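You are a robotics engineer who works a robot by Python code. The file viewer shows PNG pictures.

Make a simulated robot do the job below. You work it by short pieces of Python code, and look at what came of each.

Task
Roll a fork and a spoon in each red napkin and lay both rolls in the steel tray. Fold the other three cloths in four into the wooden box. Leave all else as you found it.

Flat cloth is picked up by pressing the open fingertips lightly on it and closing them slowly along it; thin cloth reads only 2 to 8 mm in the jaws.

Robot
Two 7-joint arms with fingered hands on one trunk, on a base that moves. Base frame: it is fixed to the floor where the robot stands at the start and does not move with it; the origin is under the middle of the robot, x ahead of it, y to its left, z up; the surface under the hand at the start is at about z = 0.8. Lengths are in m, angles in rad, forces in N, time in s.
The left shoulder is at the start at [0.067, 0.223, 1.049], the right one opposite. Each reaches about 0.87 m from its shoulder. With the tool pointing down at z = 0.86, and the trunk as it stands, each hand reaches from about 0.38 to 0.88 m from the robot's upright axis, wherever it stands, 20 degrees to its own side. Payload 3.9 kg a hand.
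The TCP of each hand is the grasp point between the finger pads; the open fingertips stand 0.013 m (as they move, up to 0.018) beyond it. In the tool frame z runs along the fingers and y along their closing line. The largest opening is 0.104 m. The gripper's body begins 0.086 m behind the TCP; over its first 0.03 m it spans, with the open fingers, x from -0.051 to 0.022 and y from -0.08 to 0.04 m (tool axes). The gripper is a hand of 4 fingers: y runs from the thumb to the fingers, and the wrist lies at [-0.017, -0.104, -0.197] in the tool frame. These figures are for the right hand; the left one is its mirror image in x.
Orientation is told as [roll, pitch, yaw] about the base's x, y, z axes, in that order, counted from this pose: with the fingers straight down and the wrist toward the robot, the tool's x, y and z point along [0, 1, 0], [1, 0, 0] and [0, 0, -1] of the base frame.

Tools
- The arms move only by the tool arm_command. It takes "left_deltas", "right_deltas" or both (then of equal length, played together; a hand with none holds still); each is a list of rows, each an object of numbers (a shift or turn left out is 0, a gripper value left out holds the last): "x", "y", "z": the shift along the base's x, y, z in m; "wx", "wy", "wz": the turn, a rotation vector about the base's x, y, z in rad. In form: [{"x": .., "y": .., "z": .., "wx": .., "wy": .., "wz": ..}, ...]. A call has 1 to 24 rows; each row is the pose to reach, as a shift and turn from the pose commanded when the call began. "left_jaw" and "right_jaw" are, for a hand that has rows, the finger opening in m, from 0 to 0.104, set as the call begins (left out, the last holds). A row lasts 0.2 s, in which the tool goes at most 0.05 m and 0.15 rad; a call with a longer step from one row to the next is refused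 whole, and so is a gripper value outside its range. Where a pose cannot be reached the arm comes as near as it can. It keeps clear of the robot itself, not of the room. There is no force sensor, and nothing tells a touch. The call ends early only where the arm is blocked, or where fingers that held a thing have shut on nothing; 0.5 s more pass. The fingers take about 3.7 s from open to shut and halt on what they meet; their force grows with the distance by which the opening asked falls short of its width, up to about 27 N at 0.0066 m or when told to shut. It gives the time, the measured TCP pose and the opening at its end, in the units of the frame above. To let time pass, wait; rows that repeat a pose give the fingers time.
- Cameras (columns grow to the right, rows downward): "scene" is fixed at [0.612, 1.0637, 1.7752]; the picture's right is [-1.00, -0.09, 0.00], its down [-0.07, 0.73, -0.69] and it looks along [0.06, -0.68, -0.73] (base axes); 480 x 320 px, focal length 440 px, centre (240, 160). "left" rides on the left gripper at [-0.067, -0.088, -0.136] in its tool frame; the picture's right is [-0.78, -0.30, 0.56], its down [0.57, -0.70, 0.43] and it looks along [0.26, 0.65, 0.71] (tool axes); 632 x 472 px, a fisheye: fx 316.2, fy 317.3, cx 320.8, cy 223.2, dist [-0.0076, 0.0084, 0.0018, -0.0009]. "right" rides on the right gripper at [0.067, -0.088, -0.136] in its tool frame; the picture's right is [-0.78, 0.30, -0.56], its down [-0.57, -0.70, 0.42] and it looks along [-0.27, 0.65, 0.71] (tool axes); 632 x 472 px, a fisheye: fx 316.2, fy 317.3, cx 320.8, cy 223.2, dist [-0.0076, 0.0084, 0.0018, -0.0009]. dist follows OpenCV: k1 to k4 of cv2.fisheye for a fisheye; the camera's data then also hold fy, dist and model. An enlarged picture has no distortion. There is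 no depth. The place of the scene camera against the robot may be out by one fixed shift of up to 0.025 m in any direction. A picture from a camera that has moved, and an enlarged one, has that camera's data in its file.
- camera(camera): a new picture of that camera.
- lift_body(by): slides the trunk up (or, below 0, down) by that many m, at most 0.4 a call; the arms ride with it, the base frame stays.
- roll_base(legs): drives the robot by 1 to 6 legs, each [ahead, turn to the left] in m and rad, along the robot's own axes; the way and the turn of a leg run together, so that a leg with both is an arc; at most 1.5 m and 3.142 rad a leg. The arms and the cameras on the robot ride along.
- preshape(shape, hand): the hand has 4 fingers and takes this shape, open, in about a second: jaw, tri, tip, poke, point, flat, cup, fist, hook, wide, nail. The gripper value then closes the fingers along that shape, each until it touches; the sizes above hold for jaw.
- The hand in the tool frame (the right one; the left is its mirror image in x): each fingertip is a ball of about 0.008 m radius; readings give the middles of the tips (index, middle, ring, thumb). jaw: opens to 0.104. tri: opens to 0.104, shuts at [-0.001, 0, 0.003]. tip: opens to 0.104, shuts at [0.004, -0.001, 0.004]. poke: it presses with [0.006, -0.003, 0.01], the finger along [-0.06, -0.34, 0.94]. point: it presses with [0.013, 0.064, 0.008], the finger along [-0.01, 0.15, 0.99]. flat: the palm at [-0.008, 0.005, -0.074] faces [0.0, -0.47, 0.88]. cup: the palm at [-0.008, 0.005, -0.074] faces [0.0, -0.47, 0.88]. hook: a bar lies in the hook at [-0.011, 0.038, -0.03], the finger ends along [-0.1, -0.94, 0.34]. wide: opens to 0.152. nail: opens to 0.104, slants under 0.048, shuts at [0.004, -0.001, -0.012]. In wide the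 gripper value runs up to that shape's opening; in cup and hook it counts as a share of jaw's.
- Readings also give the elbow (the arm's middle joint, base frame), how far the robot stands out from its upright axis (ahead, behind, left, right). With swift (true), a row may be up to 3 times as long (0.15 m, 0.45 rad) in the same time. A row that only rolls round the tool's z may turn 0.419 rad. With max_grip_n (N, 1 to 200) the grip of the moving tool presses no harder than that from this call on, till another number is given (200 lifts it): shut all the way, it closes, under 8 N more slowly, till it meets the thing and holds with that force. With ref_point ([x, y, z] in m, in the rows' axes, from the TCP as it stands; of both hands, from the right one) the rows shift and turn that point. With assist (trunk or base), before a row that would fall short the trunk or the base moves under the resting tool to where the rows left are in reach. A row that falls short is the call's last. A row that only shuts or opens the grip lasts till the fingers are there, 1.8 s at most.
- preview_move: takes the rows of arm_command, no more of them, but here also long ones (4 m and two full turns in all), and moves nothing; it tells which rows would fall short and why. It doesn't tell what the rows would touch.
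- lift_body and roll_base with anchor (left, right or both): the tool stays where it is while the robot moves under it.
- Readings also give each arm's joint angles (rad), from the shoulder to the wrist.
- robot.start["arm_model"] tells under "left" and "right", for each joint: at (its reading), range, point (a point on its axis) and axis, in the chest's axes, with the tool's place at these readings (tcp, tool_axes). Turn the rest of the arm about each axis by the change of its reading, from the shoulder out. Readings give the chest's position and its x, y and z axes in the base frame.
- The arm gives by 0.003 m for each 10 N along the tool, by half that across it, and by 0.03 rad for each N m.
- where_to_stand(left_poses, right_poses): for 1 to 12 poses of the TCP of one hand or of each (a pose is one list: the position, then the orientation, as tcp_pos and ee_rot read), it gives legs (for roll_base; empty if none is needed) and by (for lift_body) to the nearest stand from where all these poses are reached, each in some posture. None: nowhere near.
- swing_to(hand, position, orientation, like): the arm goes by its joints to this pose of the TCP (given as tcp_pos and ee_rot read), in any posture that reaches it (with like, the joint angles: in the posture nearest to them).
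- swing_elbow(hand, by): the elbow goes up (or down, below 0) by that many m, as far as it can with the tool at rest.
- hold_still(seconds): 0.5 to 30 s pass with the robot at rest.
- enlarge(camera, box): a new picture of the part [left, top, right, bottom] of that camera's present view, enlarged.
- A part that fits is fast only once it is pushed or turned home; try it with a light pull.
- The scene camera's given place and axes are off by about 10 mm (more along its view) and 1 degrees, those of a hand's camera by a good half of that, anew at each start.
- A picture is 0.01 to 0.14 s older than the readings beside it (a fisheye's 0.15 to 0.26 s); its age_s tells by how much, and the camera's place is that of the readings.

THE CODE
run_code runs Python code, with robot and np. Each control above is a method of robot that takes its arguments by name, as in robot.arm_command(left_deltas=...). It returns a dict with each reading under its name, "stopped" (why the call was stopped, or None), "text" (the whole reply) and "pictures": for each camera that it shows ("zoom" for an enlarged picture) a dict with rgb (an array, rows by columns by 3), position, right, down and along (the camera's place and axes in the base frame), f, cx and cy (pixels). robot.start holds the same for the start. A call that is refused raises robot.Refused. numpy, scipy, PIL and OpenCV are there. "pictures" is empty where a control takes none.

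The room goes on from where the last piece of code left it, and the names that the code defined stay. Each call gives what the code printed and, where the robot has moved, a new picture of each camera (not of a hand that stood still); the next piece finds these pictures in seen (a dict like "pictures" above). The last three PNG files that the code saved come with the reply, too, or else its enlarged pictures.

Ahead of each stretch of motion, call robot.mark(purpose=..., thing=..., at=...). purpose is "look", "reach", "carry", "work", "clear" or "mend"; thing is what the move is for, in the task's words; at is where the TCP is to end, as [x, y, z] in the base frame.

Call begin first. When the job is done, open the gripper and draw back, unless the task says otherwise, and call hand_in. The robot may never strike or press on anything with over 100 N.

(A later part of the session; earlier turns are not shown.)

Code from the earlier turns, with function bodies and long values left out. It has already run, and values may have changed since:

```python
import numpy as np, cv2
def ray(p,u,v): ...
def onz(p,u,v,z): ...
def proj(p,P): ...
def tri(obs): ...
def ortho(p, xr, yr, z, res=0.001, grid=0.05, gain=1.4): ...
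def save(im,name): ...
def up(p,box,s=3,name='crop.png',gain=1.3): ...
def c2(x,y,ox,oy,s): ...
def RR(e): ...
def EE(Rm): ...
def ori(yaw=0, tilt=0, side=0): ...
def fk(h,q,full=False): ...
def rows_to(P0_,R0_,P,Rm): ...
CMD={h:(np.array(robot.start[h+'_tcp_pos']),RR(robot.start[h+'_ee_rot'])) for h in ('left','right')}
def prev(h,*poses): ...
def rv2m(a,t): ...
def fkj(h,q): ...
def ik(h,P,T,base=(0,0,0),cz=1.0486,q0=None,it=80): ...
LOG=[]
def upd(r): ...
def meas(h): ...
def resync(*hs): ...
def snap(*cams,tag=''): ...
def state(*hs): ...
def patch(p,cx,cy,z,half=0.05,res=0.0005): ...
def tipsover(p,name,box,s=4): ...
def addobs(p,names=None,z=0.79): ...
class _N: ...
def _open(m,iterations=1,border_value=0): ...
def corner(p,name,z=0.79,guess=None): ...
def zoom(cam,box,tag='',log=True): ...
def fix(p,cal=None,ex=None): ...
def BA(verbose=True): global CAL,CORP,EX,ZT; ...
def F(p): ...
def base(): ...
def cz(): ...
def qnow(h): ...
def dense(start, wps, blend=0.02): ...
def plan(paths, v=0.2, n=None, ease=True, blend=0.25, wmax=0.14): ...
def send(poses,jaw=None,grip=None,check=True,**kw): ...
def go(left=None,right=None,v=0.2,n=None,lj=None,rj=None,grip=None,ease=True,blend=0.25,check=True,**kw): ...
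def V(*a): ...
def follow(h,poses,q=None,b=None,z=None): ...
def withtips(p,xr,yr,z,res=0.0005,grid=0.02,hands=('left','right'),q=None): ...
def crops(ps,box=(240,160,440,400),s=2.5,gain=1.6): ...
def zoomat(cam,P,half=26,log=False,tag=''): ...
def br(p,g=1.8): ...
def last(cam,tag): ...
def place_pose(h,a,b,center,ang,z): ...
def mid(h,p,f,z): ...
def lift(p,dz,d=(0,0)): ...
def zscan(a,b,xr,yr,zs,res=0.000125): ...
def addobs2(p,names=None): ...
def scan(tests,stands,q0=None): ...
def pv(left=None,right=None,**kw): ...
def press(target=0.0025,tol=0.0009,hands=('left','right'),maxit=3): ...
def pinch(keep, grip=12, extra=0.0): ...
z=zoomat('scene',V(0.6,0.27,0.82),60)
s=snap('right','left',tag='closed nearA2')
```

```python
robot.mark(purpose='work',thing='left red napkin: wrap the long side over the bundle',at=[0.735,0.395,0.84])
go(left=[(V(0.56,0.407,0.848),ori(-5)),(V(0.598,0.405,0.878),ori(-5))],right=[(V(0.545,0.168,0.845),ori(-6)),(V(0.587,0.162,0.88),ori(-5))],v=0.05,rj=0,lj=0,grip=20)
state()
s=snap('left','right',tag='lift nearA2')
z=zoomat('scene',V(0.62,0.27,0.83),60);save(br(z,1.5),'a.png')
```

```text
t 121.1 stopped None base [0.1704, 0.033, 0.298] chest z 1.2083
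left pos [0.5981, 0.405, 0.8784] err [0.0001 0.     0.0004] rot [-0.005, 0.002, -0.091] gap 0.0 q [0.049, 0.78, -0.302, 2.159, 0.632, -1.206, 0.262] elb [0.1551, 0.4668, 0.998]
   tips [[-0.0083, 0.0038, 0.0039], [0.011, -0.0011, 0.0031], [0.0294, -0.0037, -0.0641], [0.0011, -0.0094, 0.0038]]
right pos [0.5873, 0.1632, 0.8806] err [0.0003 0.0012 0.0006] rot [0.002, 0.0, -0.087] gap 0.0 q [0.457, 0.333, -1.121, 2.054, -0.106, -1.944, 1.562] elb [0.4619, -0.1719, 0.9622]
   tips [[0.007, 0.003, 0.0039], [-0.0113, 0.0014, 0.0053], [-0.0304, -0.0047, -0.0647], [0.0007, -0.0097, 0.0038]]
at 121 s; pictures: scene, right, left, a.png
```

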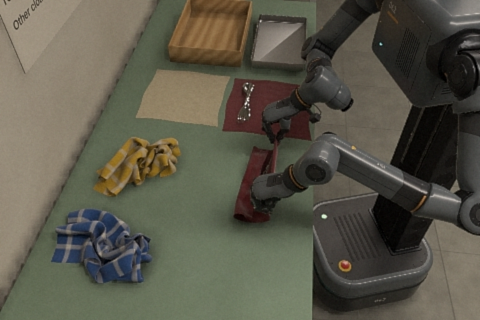

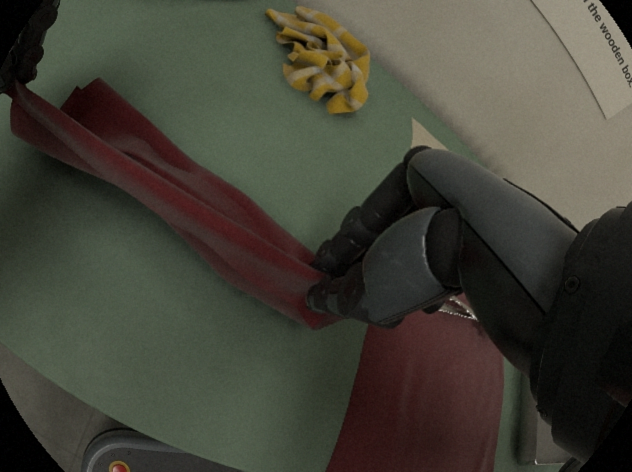

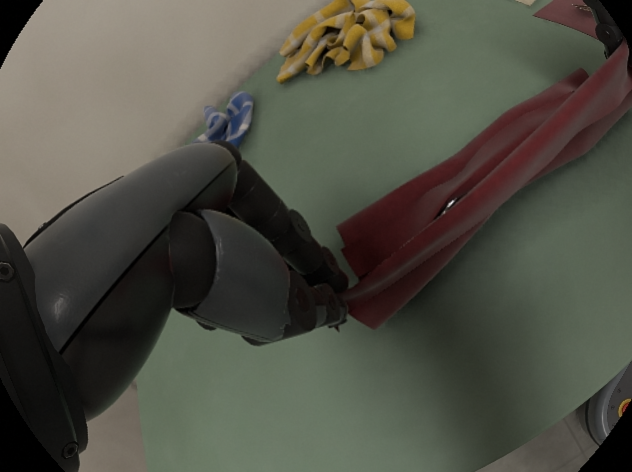

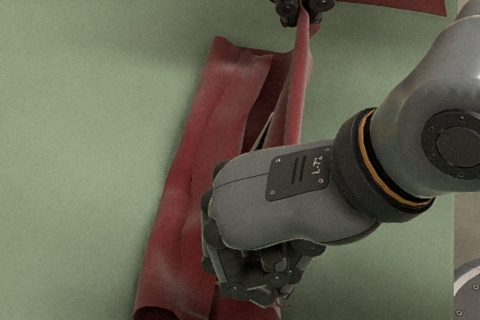

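```python
go(left=(V(0.645,0.402,0.908),ori(-5)),right=(V(0.633,0.157,0.91),ori(-5)),v=0.05)
state()
s=snap('left','right',tag='apex nearA')
z=zoomat('scene',V(0.64,0.27,0.83),60);save(br(z,1.5),'a.png')
za=zoomat('right',V(0.64,0.28,0.82),150);zb=zoomat('left',V(0.64,0.26,0.82),150)
save(np.hstack([br(za,2.6),br(zb,2.2)]),'b.png')
```

```text
t 123.2 stopped None base [0.1704, 0.033, 0.298] chest z 1.2095
left pos [0.6452, 0.4016, 0.9078] err [ 0.0002 -0.0004 -0.0002] rot [-0.005, 0.003, -0.093] gap 0.0 q [0.241, 0.747, -0.342, 2.053, 0.668, -1.276, 0.281] elb [0.2088, 0.4709, 1.0049]
   tips [[-0.0083, 0.0038, 0.0039], [0.011, -0.0011, 0.0031], [0.0294, -0.0037, -0.0641], [0.0011, -0.0094, 0.0038]]
right pos [0.633, 0.1576, 0.9108] err [0.     0.0006 0.0008] rot [0.004, -0.002, -0.087] gap 0.0 q [0.527, 0.356, -1.004, 2.037, -0.016, -1.934, 1.484] elb [0.4841, -0.1701, 0.9779]
   tips [[0.007, 0.003, 0.0039], [-0.0113, 0.0014, 0.0053], [-0.0304, -0.0047, -0.0647], [0.0007, -0.0097, 0.0038]]
at 124 s; pictures: scene, right, left, a.png, b.png
```

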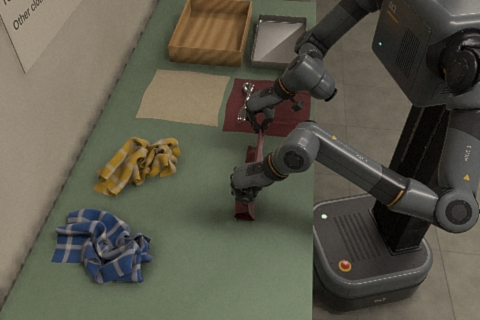

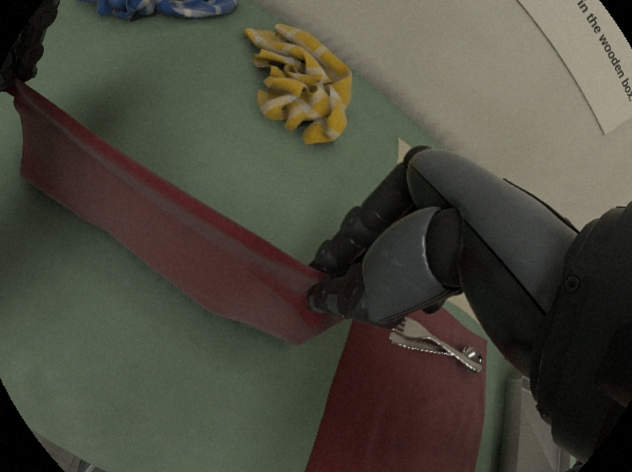

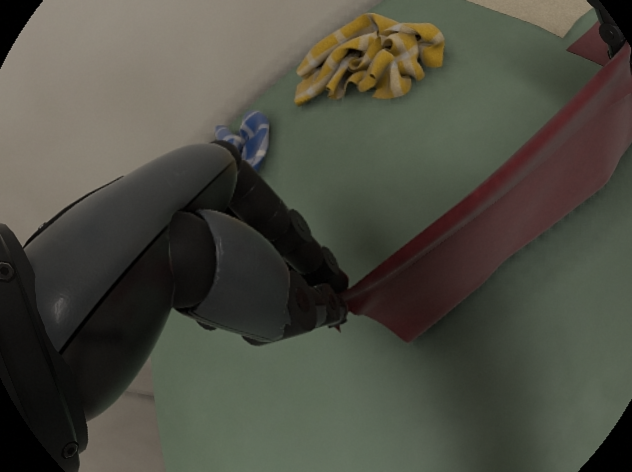

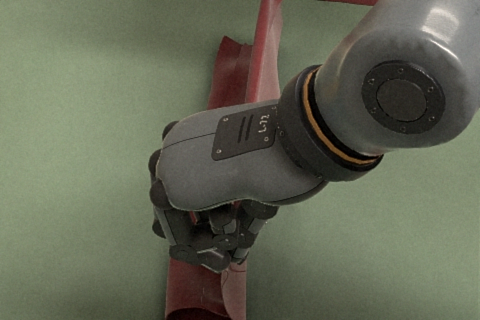

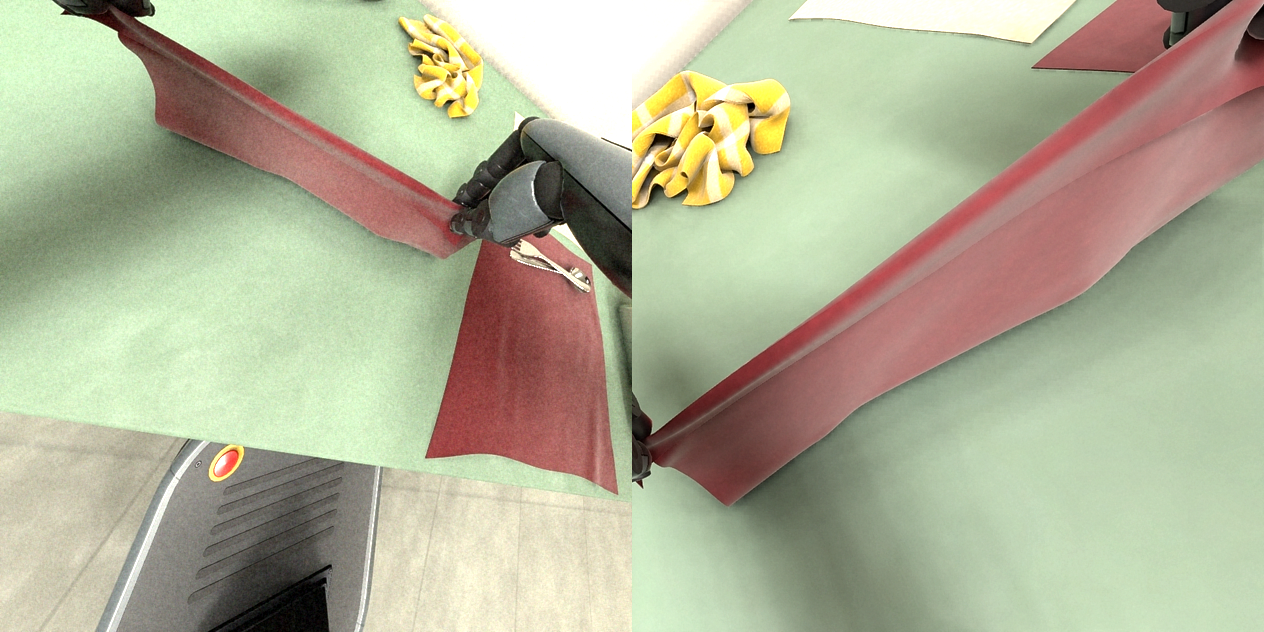

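```python
z2=zoomat('scene',V(0.66,0.39,0.81),30)
save(np.vstack([withtips(s['right'],(0.57,0.73),(0.10,0.46),0.805,q=fix(s['right']),res=0.0005),withtips(s['left'],(0.57,0.73),(0.10,0.46),0.805,q=fix(s['left']),res=0.0005),withtips(z,(0.57,0.73),(0.10,0.46),0.81,q=fix(z),res=0.0005)]),'b.png')
save(br(z2,2.0),'a.png')
```

```text
at 125 s; pictures: b.png, a.png
```

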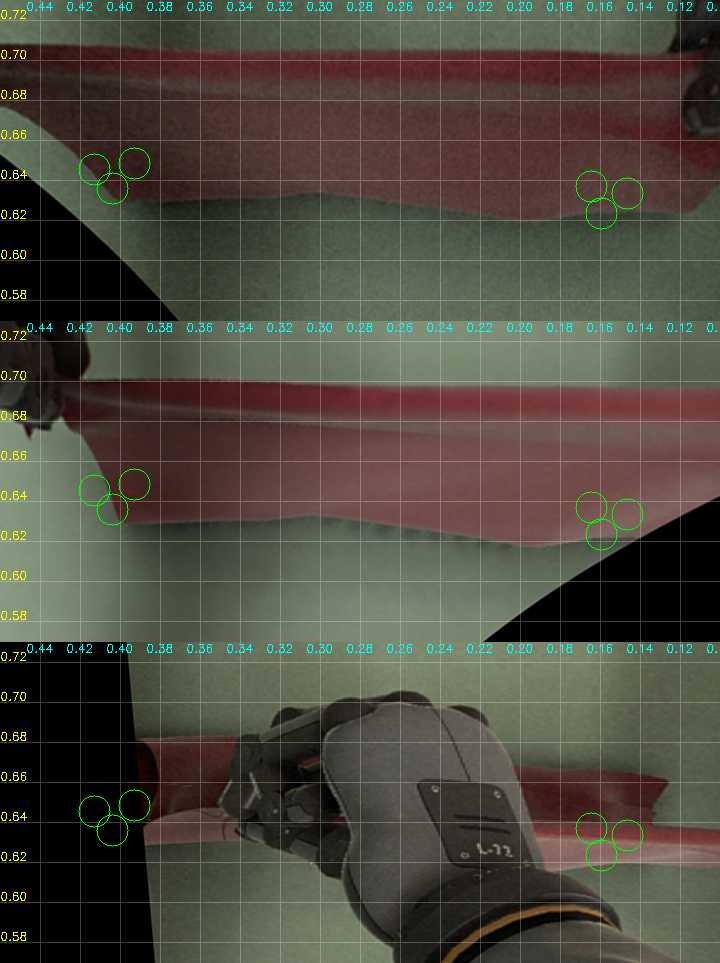

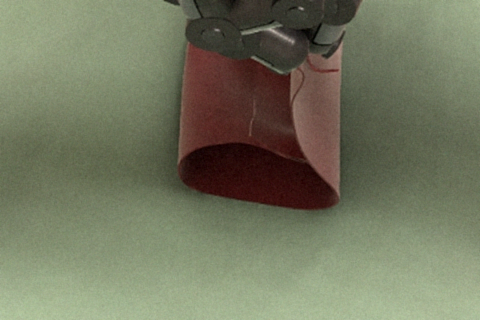

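```python
def arc(x0,y0,dz=0):
    pts=[]
    for th,r,tl in ((65,0.088,-6),(40,0.087,-13),(20,0.084,-20)):
        pts.append((V(x0+r*np.cos(np.radians(th)),y0-0.085*r*np.cos(np.radians(th)),0.82+dz+r*np.sin(np.radians(th))),ori(-5,tl)))
    pts.append((V(x0+0.076,y0-0.006,0.822+dz),ori(-5,-25)))
    return pts
go(left=arc(0.642,0.402),right=arc(0.630,0.157,0.002),v=0.05)
state()
s=snap('left','right',tag='over nearA')
z=zoomat('scene',V(0.67,0.27,0.82),60);save(br(z,1.5),'a.png')
za=zoomat('right',V(0.68,0.3,0.82),150);zb=zoomat('left',V(0.68,0.24,0.82),150)
save(np.hstack([br(za,2.6),br(zb,2.2)]),'b.png')
```

```text
t 128.1 stopped None base [0.1704, 0.033, 0.298] chest z 1.209
left pos [0.7193, 0.3946, 0.8226] err [ 0.0013 -0.0014  0.0006] rot [0.0, 0.433, -0.085] gap 0.0 q [0.73, 0.506, -0.625, 1.288, 0.775, -1.435, 0.188] elb [0.3569, 0.4239, 1.038]
   tips [[-0.0083, 0.0038, 0.0039], [0.011, -0.0011, 0.0031], [0.0294, -0.0037, -0.0641], [0.0011, -0.0094, 0.0038]]
right pos [0.707, 0.1519, 0.8255] err [0.001  0.0009 0.0015] rot [0.007, 0.437, -0.089] gap 0.0 q [0.588, 0.298, -0.735, 1.588, 0.426, -1.714, 1.255] elb [0.499, -0.1499, 0.9879]
   tips [[0.007, 0.003, 0.0039], [-0.0113, 0.0014, 0.0053], [-0.0304, -0.0047, -0.0647], [-0.0003, -0.0095, 0.004]]
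at 129 s; pictures: scene, right, left, a.png, b.png
```

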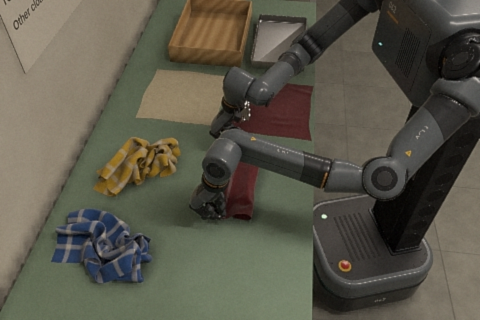

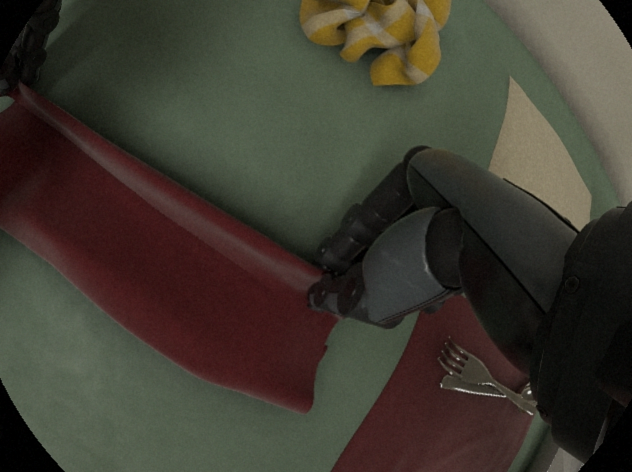

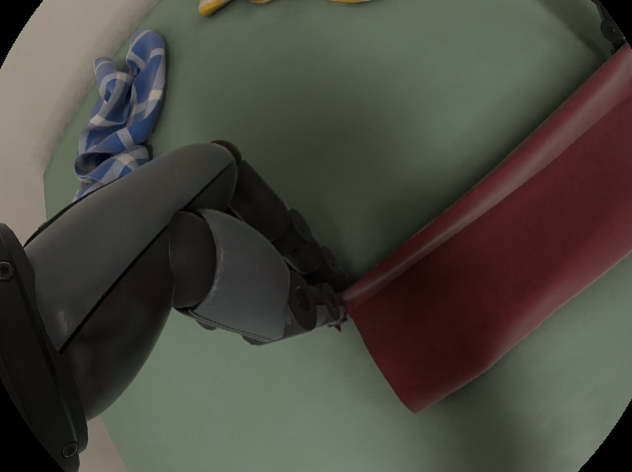

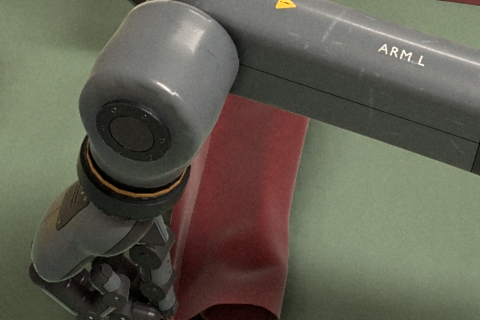

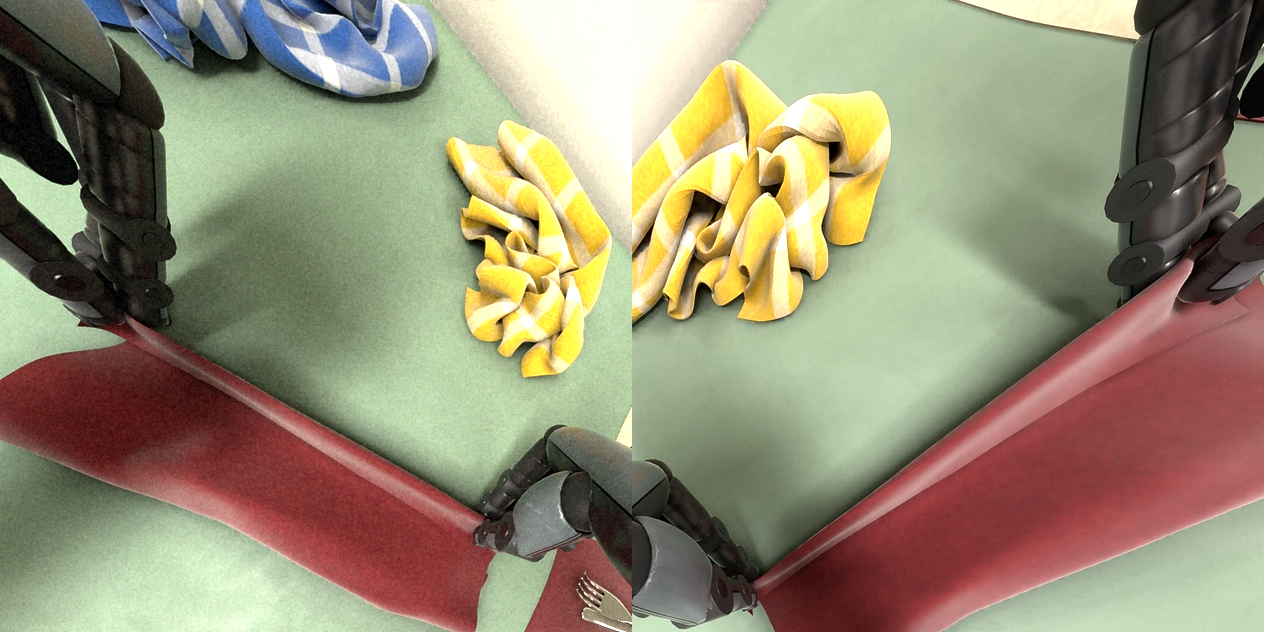

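```python
KEEP={}
KEEP['yel_L']=zoomat('left',V(0.97,0.22,0.82),100);KEEP['yel_R']=zoomat('right',V(0.97,0.22,0.82),100);KEEP['blue_L']=zoomat('left',V(0.97,0.5,0.82),100)
robot.mark(purpose='clear',thing='left red napkin',at=[0.72,0.41,0.88])
go(left=CMD['left'],right=CMD['right'],n=1,lj=0.018,rj=0.018)
go(left=[(V(0.732,0.412,0.83),ori(-5,-22)),(V(0.70,0.44,0.895),ori(-5,-5))],right=[(V(0.72,0.134,0.832),ori(-5,-22)),(V(0.69,0.17,0.89),ori(-5,-5))],v=[0.06,0.12])
state()
s=snap('left','right',tag='after overA')
z=zoomat('scene',V(0.67,0.27,0.82),60);save(br(z,1.5),'a.png')
save(np.vstack([withtips(s['right'],(0.59,0.77),(0.10,0.46),0.81,q=fix(s['right']),res=0.0005),withtips(s['left'],(0.59,0.77),(0.10,0.46),0.81,q=fix(s['left']),res=0.0005)]),'b.png')
```

```text
t 134.4 stopped None base [0.1704, 0.033, 0.298] chest z 1.209
left pos [0.7001, 0.4395, 0.8954] err [ 0.0001 -0.0005  0.0004] rot [0.0, 0.086, -0.086] gap 0.0182 q [0.464, 0.707, -0.396, 1.733, 0.756, -1.288, 0.183] elb [0.272, 0.4711, 1.023]
   tips [[-0.0087, 0.0172, 0.0051], [0.0104, 0.0173, 0.004], [0.0304, -0.0067, -0.0536], [-0.0004, -0.0179, 0.003]]
right pos [0.6901, 0.1696, 0.8905] err [ 0.0001 -0.0004  0.0005] rot [0.005, 0.086, -0.091] gap 0.0184 q [0.585, 0.319, -0.888, 1.829, 0.106, -1.806, 1.401] elb [0.4969, -0.1541, 0.986]
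   tips [[0.0082, 0.0172, 0.0039], [-0.0111, 0.0164, 0.0043], [-0.0298, -0.0067, -0.0543], [-0.0003, -0.0179, 0.0033]]
at 134 s; pictures: scene, right, left, a.png, b.png
```

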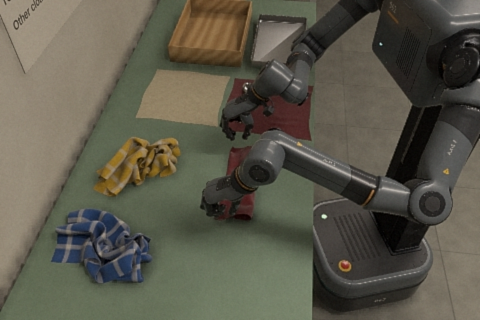

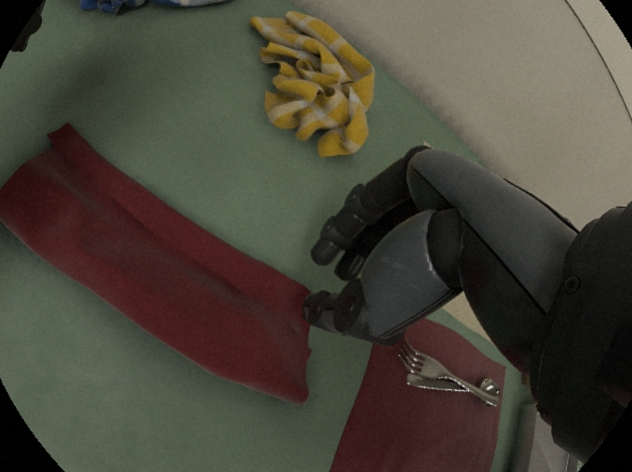

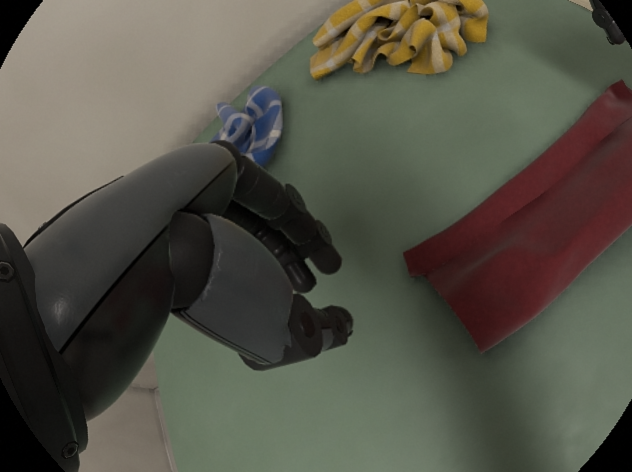

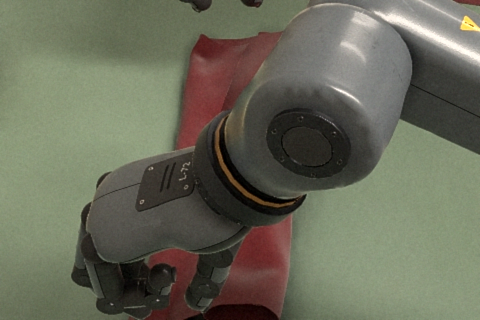

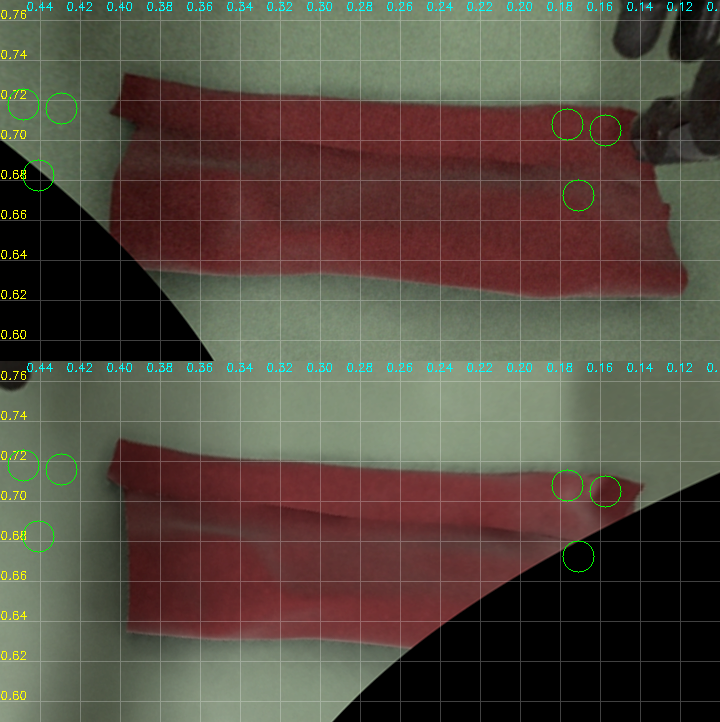

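```python
up(LOG[7],(160,0,320,80),6,'a.png',1.4)
up(LOG[4],(330,280,600,472),4,'b.png',1.8)
up(LOG[1],(330,280,600,472),4,'c.png',1.8)
```

```text
at 134 s; pictures: a.png, b.png, c.png
```

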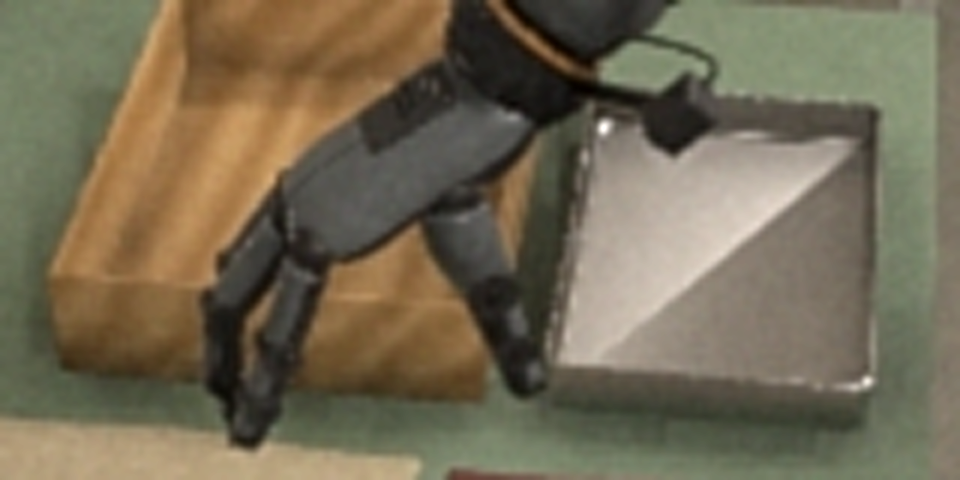

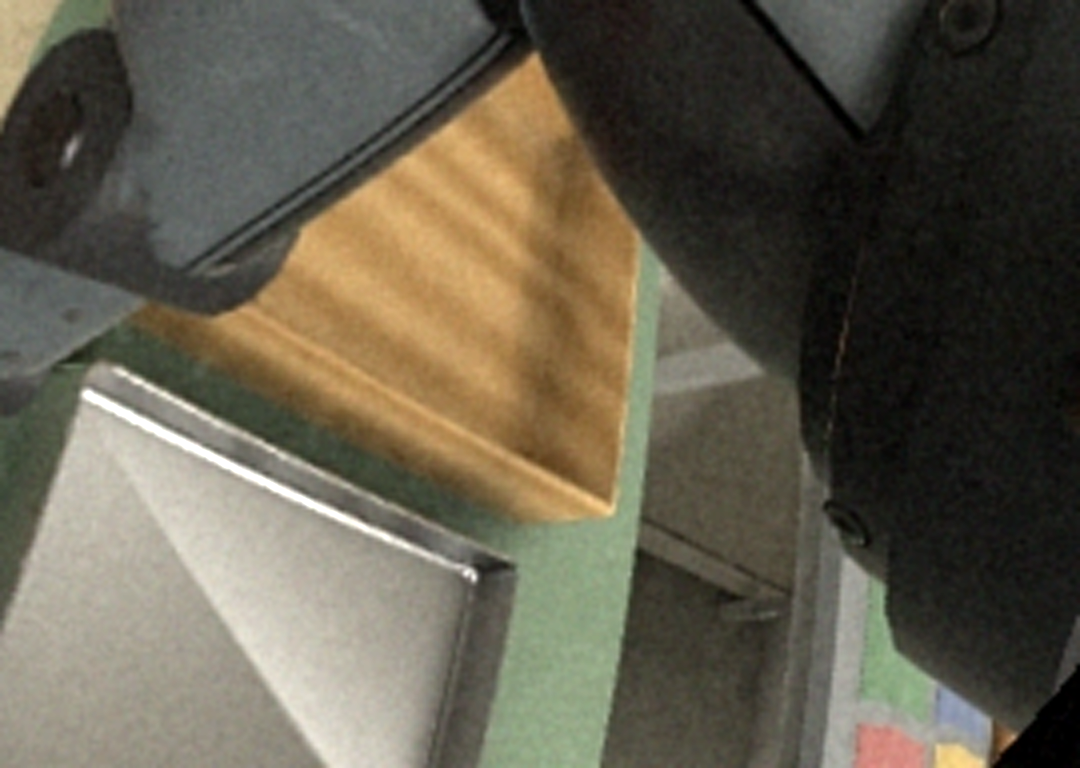

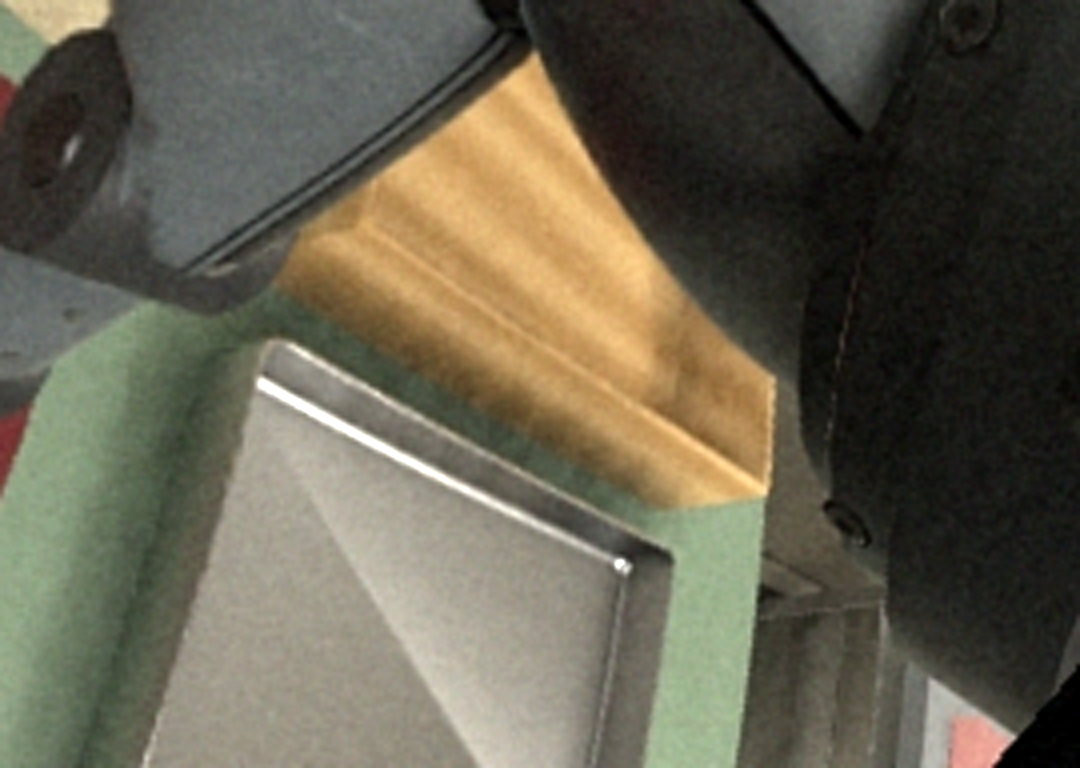

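```python
S7,R4,R1=F(LOG[7]),F(LOG[4]),F(LOG[1])
cs=lambda x,y:c2(x,y,160,0,6); cr=lambda x,y:c2(x,y,330,280,4)
print('tray fl',tri([(S7,*cs(548,366)),(R4,*cr(103,360)),(R1,*cr(272,337))]))
print('tray fr',tri([(S7,*cs(588,94)),(R4,*cr(519,563)),(R1,*cr(674,554))]))
for n,uv in (('nl',(872,390)),('nr',(879,105))): print('tray',n,onz(S7,*cs(*uv),0.835))
print('box nr',tri([(R4,*cr(613,515)),(R1,*cr(768,494))]),onz(R1,*cr(668,510),ZT),onz(R4,*cr(522,524),ZT))
zb=zoom('scene',[160,0,320,107],'boxes');save(br(zb,1.4),'a.png')
for n,uv in (('fl bottom',(62,366)),('nl bottom',(484,402))): print('box',n,onz(S7,*cs(*uv),ZT))
for z in (0.87,0.88,0.89): print(z,onz(S7,*cs(49,275),z))
```

```text
tray fl (array([ 0.6842, -0.2939,  0.8266]), [0.0015, 0.0015, 0.0004])
tray fr (array([ 0.6767, -0.6521,  0.8121]), [0.0027, 0.0008, 0.0036])
tray nl [ 0.4872 -0.2735  0.835 ]
tray nr [ 0.4766 -0.6099  0.835 ]
box nr (array([ 0.7048, -0.6609,  0.8676]), [0.0001, 0.0001]) [ 0.7074 -0.6745  0.7976] [ 0.7065 -0.6692  0.7976]
box fl bottom [ 0.989  -0.306   0.7976]
box nl bottom [ 0.7219 -0.2925  0.7976]
0.87 [ 0.9869 -0.2954  0.87  ]
0.88 [ 0.9828 -0.2801  0.88  ]
0.89 [ 0.9786 -0.2647  0.89  ]
at 134 s; pictures: a.png
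```

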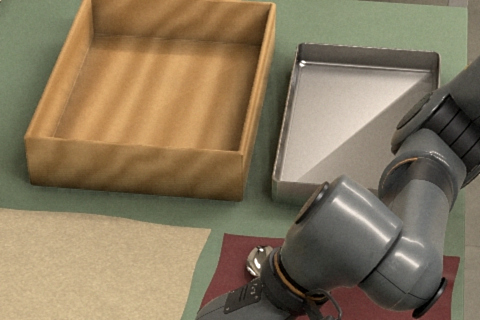

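```python
tests=[('left','far',[0.73,0.045,0.81],ori(-3)),('right','far',[0.715,-0.207,0.81],ori(-3)),
('left','flap',[0.61,0.05,0.815],ori(-3,30)),('right','flap',[0.60,-0.2,0.815],ori(-3,30)),
('left','near',[0.495,0.06,0.81],ori(-3)),('right','near',[0.48,-0.18,0.81],ori(-3)),
('left','top',[0.63,0.05,0.91],ori(-3)),('right','top',[0.62,-0.19,0.91],ori(-3)),
('left','over',[0.71,0.045,0.82],ori(-3,-25)),('right','over',[0.70,-0.195,0.82],ori(-3,-25)),
('right','tray',[0.64,-0.46,0.815],ori(-2,0)),('right','tray2',[0.52,-0.46,0.86],ori(-2,0))]
scan(tests,[((0.09,0.025,-0.15),1.21),((0.12,0.03,-0.25),1.21),((0.07,0.02,-0.3),1.21)])
robot.mark(purpose='reach',thing='first roll',at=[0.647,0.265,0.812])
upd(robot.preshape(shape='jaw',hand='right'))
go(right=[(V(0.655,0.25,0.875),ori(-4)),(V(0.647,0.265,0.85),ori(-4))],left=[(V(0.66,0.50,0.90),ori(-5)),(V(0.62,0.52,0.90),ori(-5))],rj=0.054,n=9)
state()
s=snap('left','right',tag='pre rollA')
save(withtips(s['right'],(0.59,0.77),(0.16,0.42),0.81,q=fix(s['right']),res=0.0004),'b.png')
```

```text
left     far  | e0.000 m0.80 j4 1.6 el 0.38,1.00 | e0.000 m0.73 j4 1.8 el 0.40,0.99 | e0.000 m0.81 j4 1.6 el 0.38,1.00
right     far  | e0.000 m0.96 j4 1.5 el 0.29,1.01 | e0.000 m0.93 j4 1.5 el 0.29,1.01 | e0.000 m0.76 j4 1.2 el 0.28,1.03
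 left    flap  | e0.000 m0.65 j4 1.9 el 0.21,0.94 | e0.000 m0.55 j4 2.0 el 0.24,0.95 | e0.000 m0.60 j4 1.9 el 0.22,0.96
right    flap  | e0.000 m0.65 j4 1.9 el 0.10,0.96 | e0.000 m0.63 j4 1.9 el 0.09,0.95 | e0.000 m0.80 j4 1.7 el 0.09,0.95
 left    near  | e0.000 m0.30 j4 2.2 el 0.18,0.94 | e0.000 m0.21 j4 2.3 el 0.19,0.95 | e0.000 m0.23 j4 2.3 el 0.19,0.96
right    near  | e0.000 m0.23 j4 2.3 el 0.09,0.99 | e0.000 m0.22 j4 2.3 el 0.08,0.98 | e0.000 m0.38 j4 2.1 el 0.08,0.97
 left     top  | e0.000 m0.39 j4 2.1 el 0.37,1.02 | e0.000 m0.25 j4 2.3 el 0.38,0.99 | e0.000 m0.32 j4 2.2 el 0.36,1.03
right     top  | e0.000 m0.42 j4 2.1 el 0.24,1.04 | e0.000 m0.40 j4 2.1 el 0.24,1.03 | e0.000 m0.63 j4 1.9 el 0.23,1.04
 left    over  | e0.000 m0.62 j4 1.4 el 0.45,1.07 | e0.000 m0.60 j4 1.7 el 0.48,1.07 | e0.000 m0.63 j4 1.5 el 0.45,1.07
right    over  | e0.000 m0.68 j4 1.3 el 0.36,1.08 | e0.000 m0.68 j4 1.3 el 0.36,1.08 | e0.000 m0.61 j4 0.8 el 0.35,1.10
right    tray  | e0.000 m0.95 j4 1.6 el 0.19,1.06 | e0.000 m0.92 j4 1.6 el 0.19,1.05 | e0.000 m1.15 j4 1.4 el 0.19,1.05
right   tray2  | e0.000 m0.49 j4 2.0 el 0.07,1.10 | e0.000 m0.47 j4 2.0 el 0.07,1.10 | e0.000 m0.61 j4 1.9 el 0.06,1.07
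t 137.7 stopped None base [0.1704, 0.033, 0.298] chest z 1.2093
left pos [0.6208, 0.5199, 0.9006] err [ 0.0008 -0.0001  0.0006] rot [0.0, -0.002, -0.087] gap 0.0182 q [0.157, 0.873, -0.133, 1.904, 0.918, -1.178, 0.012] elb [0.1769, 0.4941, 1.0283]
   tips [[-0.0087, 0.0172, 0.0051], [0.0104, 0.0173, 0.004], [0.0304, -0.0067, -0.0536], [-0.0004, -0.0179, 0.003]]
right pos [0.6469, 0.2651, 0.851] err [-0.0001  0.0001  0.001 ] rot [0.005, -0.002, -0.068] gap 0.054 q [0.717, 0.133, -1.138, 1.564, 0.052, -1.733, 1.623] elb [0.498, -0.087, 0.9981]
   tips [[0.0104, 0.0344, 0.0028], [-0.0112, 0.0357, 0.0039], [-0.0334, 0.035, -0.001], [0.0003, -0.036, 0.0032]]
at 138 s; pictures: scene, right, left, b.png
```

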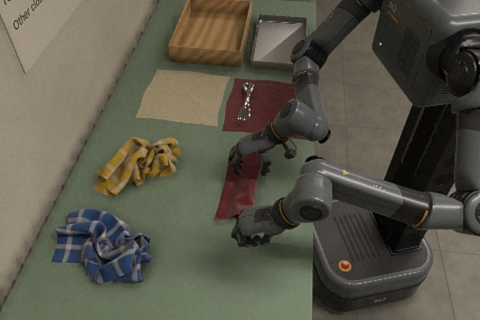

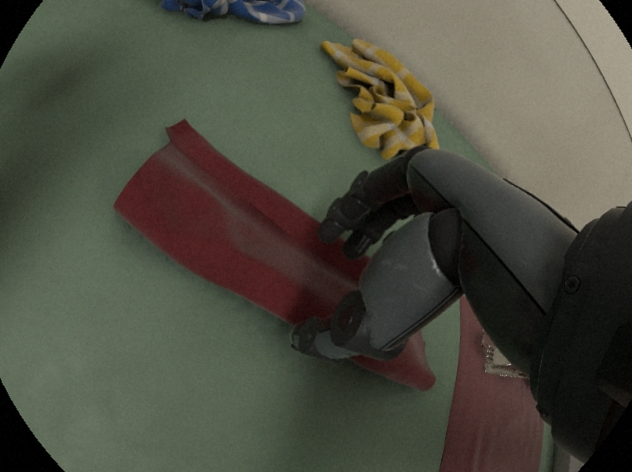

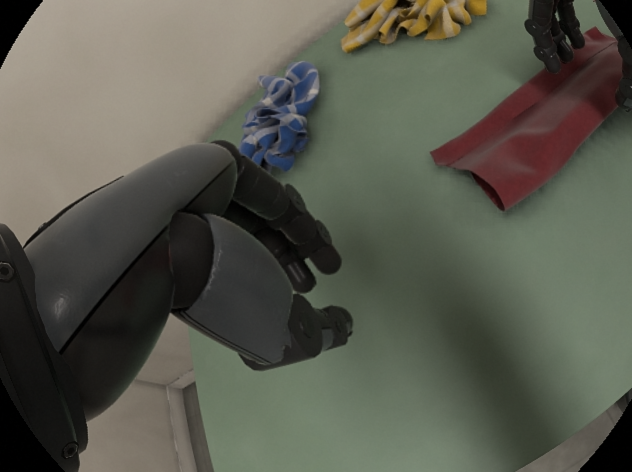

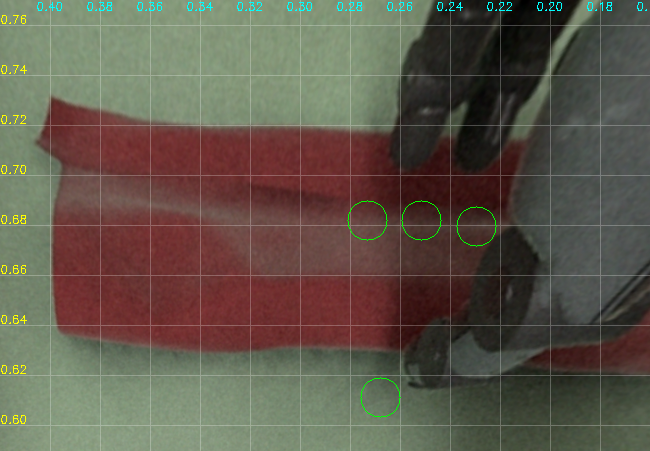

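```python
go(right=(V(0.647,0.269,0.8125),ori(-4)),v=0.05)
state('right')
s=snap('left','right',tag='down rollA')
za=zoomat('left',V(0.66,0.3,0.81),100)
go(right=(V(0.649,0.269,0.8125),ori(-4)),n=1,rj=0.0,grip=10)
state('right')
s=snap('left','right',tag='grip rollA')
zb=zoomat('left',V(0.66,0.3,0.81),100)
save(np.hstack([br(za,2),br(zb,2)]),'a.png')
```

```text
t 139.0 stopped None base [0.1704, 0.033, 0.298] chest z 1.2093
right pos [0.6473, 0.2698, 0.8132] err [0.0003 0.0008 0.0007] rot [0.005, 0.0, -0.068] gap 0.054 q [0.695, 0.112, -1.176, 1.466, 0.028, -1.644, 1.656] elb [0.4889, -0.0849, 0.992]
   tips [[0.0104, 0.0344, 0.0028], [-0.0112, 0.0357, 0.0039], [-0.0334, 0.035, -0.001], [0.0003, -0.036, 0.0032]]
t 139.7 stopped None base [0.1704, 0.033, 0.298] chest z 1.2093
right pos [0.6496, 0.2685, 0.8132] err [ 0.0006 -0.0005  0.0007] rot [0.005, 0.0, -0.068] gap 0.0396 q [0.695, 0.115, -1.173, 1.466, 0.03, -1.641, 1.655] elb [0.49, -0.0849, 0.9921]
   tips [[0.0093, 0.0261, 0.004], [-0.0107, 0.0271, 0.0037], [-0.0321, 0.0285, 0.0019], [0.0001, -0.0293, 0.0035]]
at 140 s; pictures: scene, right, a.png
```

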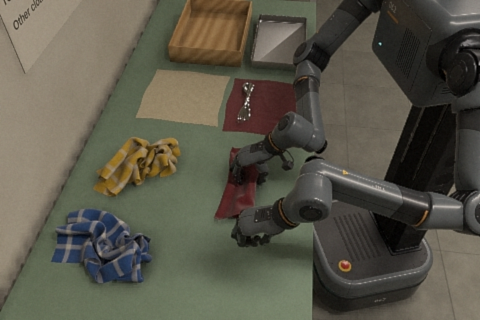

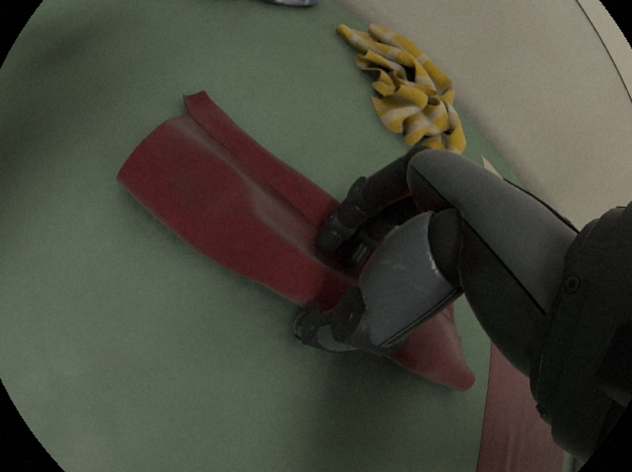

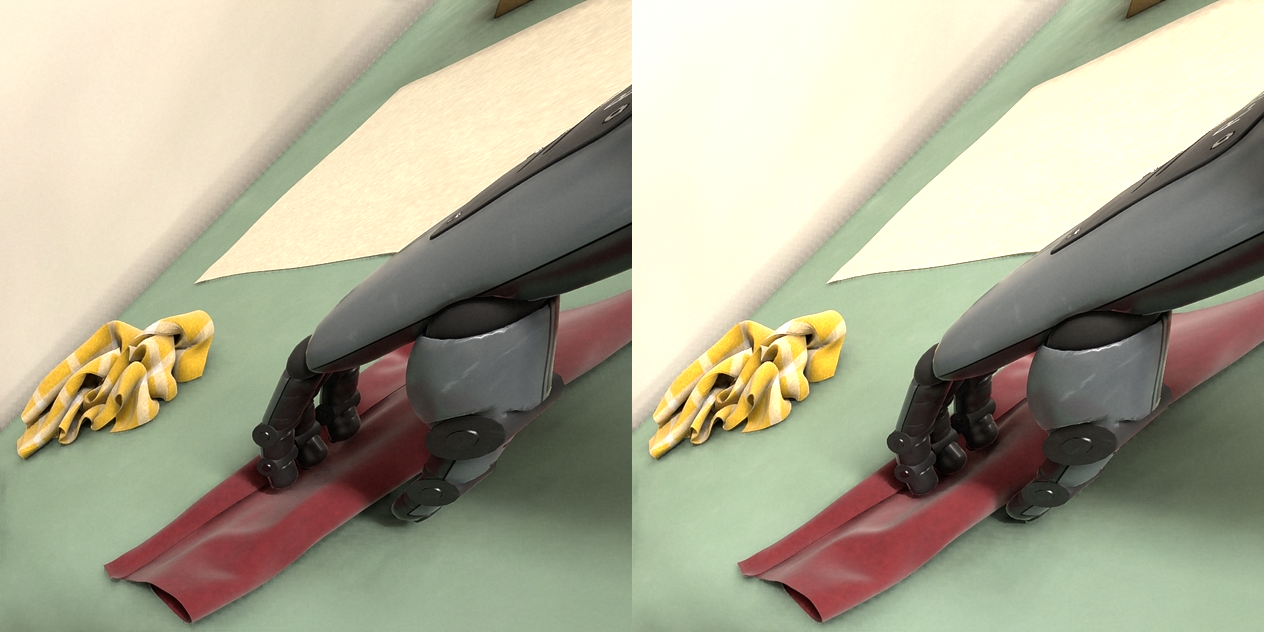

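```python
go(right=CMD['right'],n=1,rj=0.0,grip=10)
state('right')
s=snap('left','right',tag='grip rollA')
zb=zoomat('left',V(0.66,0.3,0.81),80);za=zoomat('right',V(0.66,0.28,0.81),130)
save(np.hstack([br(za,2.4),br(zb,2)]),'a.png')
```

```text
t 142.7 stopped None base [0.1704, 0.033, 0.298] chest z 1.2093
right pos [0.6496, 0.2685, 0.8131] err [ 0.0006 -0.0005  0.0006] rot [0.005, 0.0, -0.068] gap 0.0 q [0.695, 0.115, -1.175, 1.464, 0.028, -1.641, 1.655] elb [0.49, -0.0849, 0.9921]
   tips [[0.0074, 0.003, 0.0034], [-0.0112, 0.0042, 0.0023], [-0.0301, 0.0023, 0.0004], [-0.0008, -0.0135, 0.0031]]
at 143 s; pictures: scene, right, a.png
```

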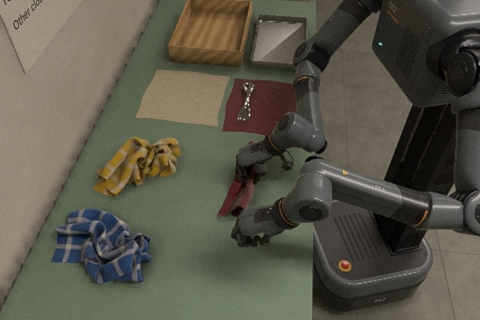

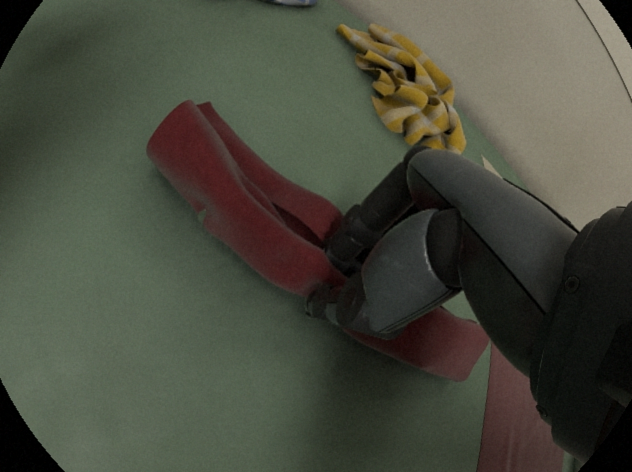

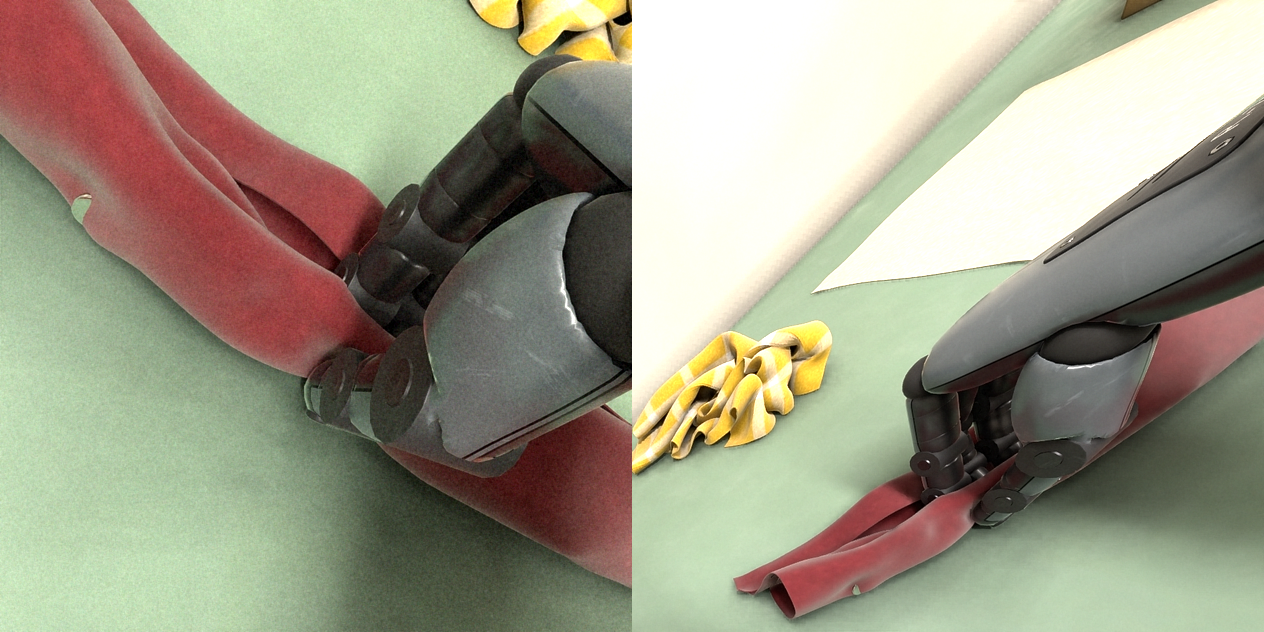

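```python
za=zoom('right',[165,180,245,260],log=False);zb=zoomat('left',V(0.645,0.36,0.81),45)
save(np.hstack([br(za,2.4),br(zb,2)]),'a.png')
z=zoomat('scene',V(0.66,0.30,0.82),45);save(br(z,1.6),'b.png')
save(withtips(s['right'],(0.59,0.77),(0.10,0.44),0.81,q=fix(s['right']),res=0.0004),'c.png')
```

```text
at 143 s; pictures: a.png, b.png, c.png
```

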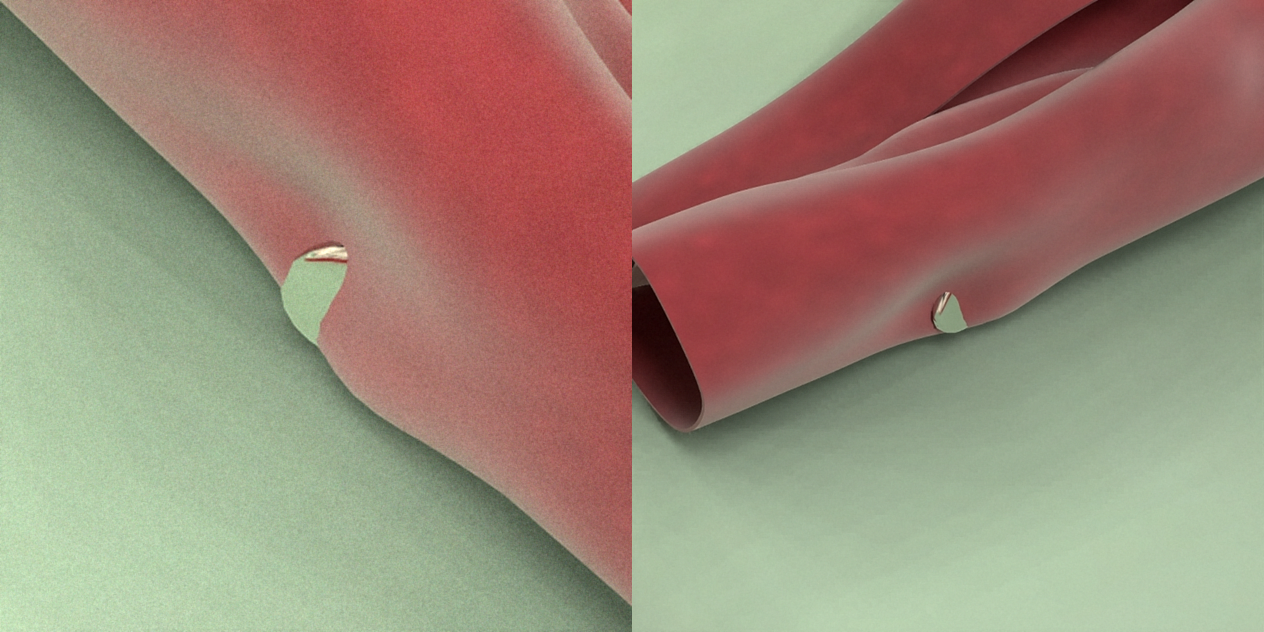

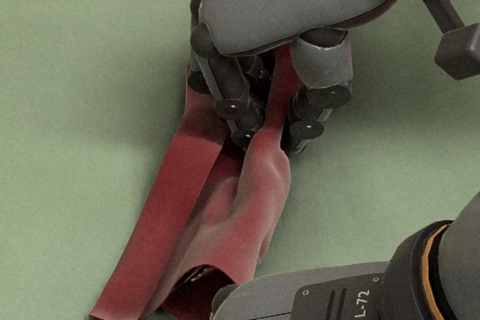

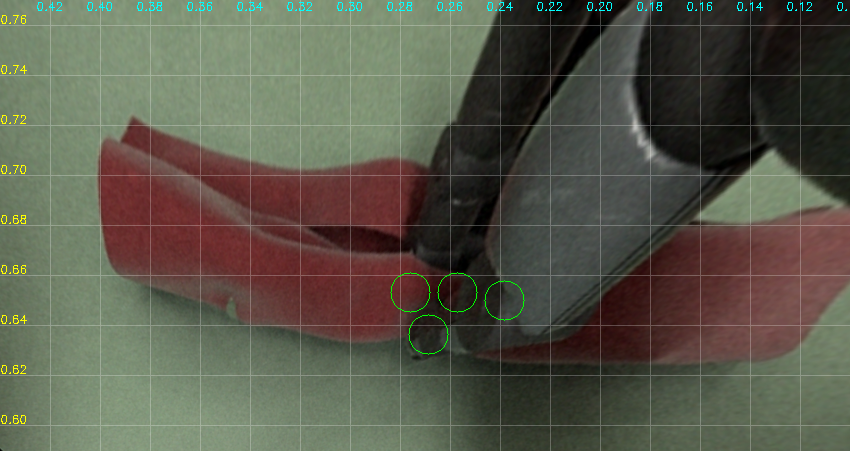

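```python
robot.mark(purpose='carry',thing='first roll to the steel tray',at=[0.64,-0.46,0.82])
go(right=[(V(0.65,0.269,0.83),ori(-4)),(V(0.652,0.265,0.885),ori(-4))],v=[0.03,0.06],rj=0.0,grip=5)
state('right')
s=snap('left','right',tag='lift rollA')
zb=zoomat('left',V(0.66,0.3,0.87),110);z=zoomat('scene',V(0.66,0.27,0.88),60)
save(br(zb,2),'a.png');save(br(z,1.6),'b.png')
```

```text
t 144.9 stopped None base [0.1704, 0.033, 0.298] chest z 1.2092
right pos [0.6525, 0.2648, 0.8857] err [ 0.0005 -0.0002  0.0007] rot [0.007, 0.0, -0.068] gap 0.0 q [0.75, 0.131, -1.084, 1.611, 0.072, -1.799, 1.581] elb [0.5039, -0.0829, 1.005]
   tips [[0.0074, 0.003, 0.0034], [-0.0111, 0.0033, 0.0041], [-0.0301, 0.0023, 0.0012], [-0.0008, -0.0135, 0.0031]]
at 145 s; pictures: scene, right, a.png, b.png
```

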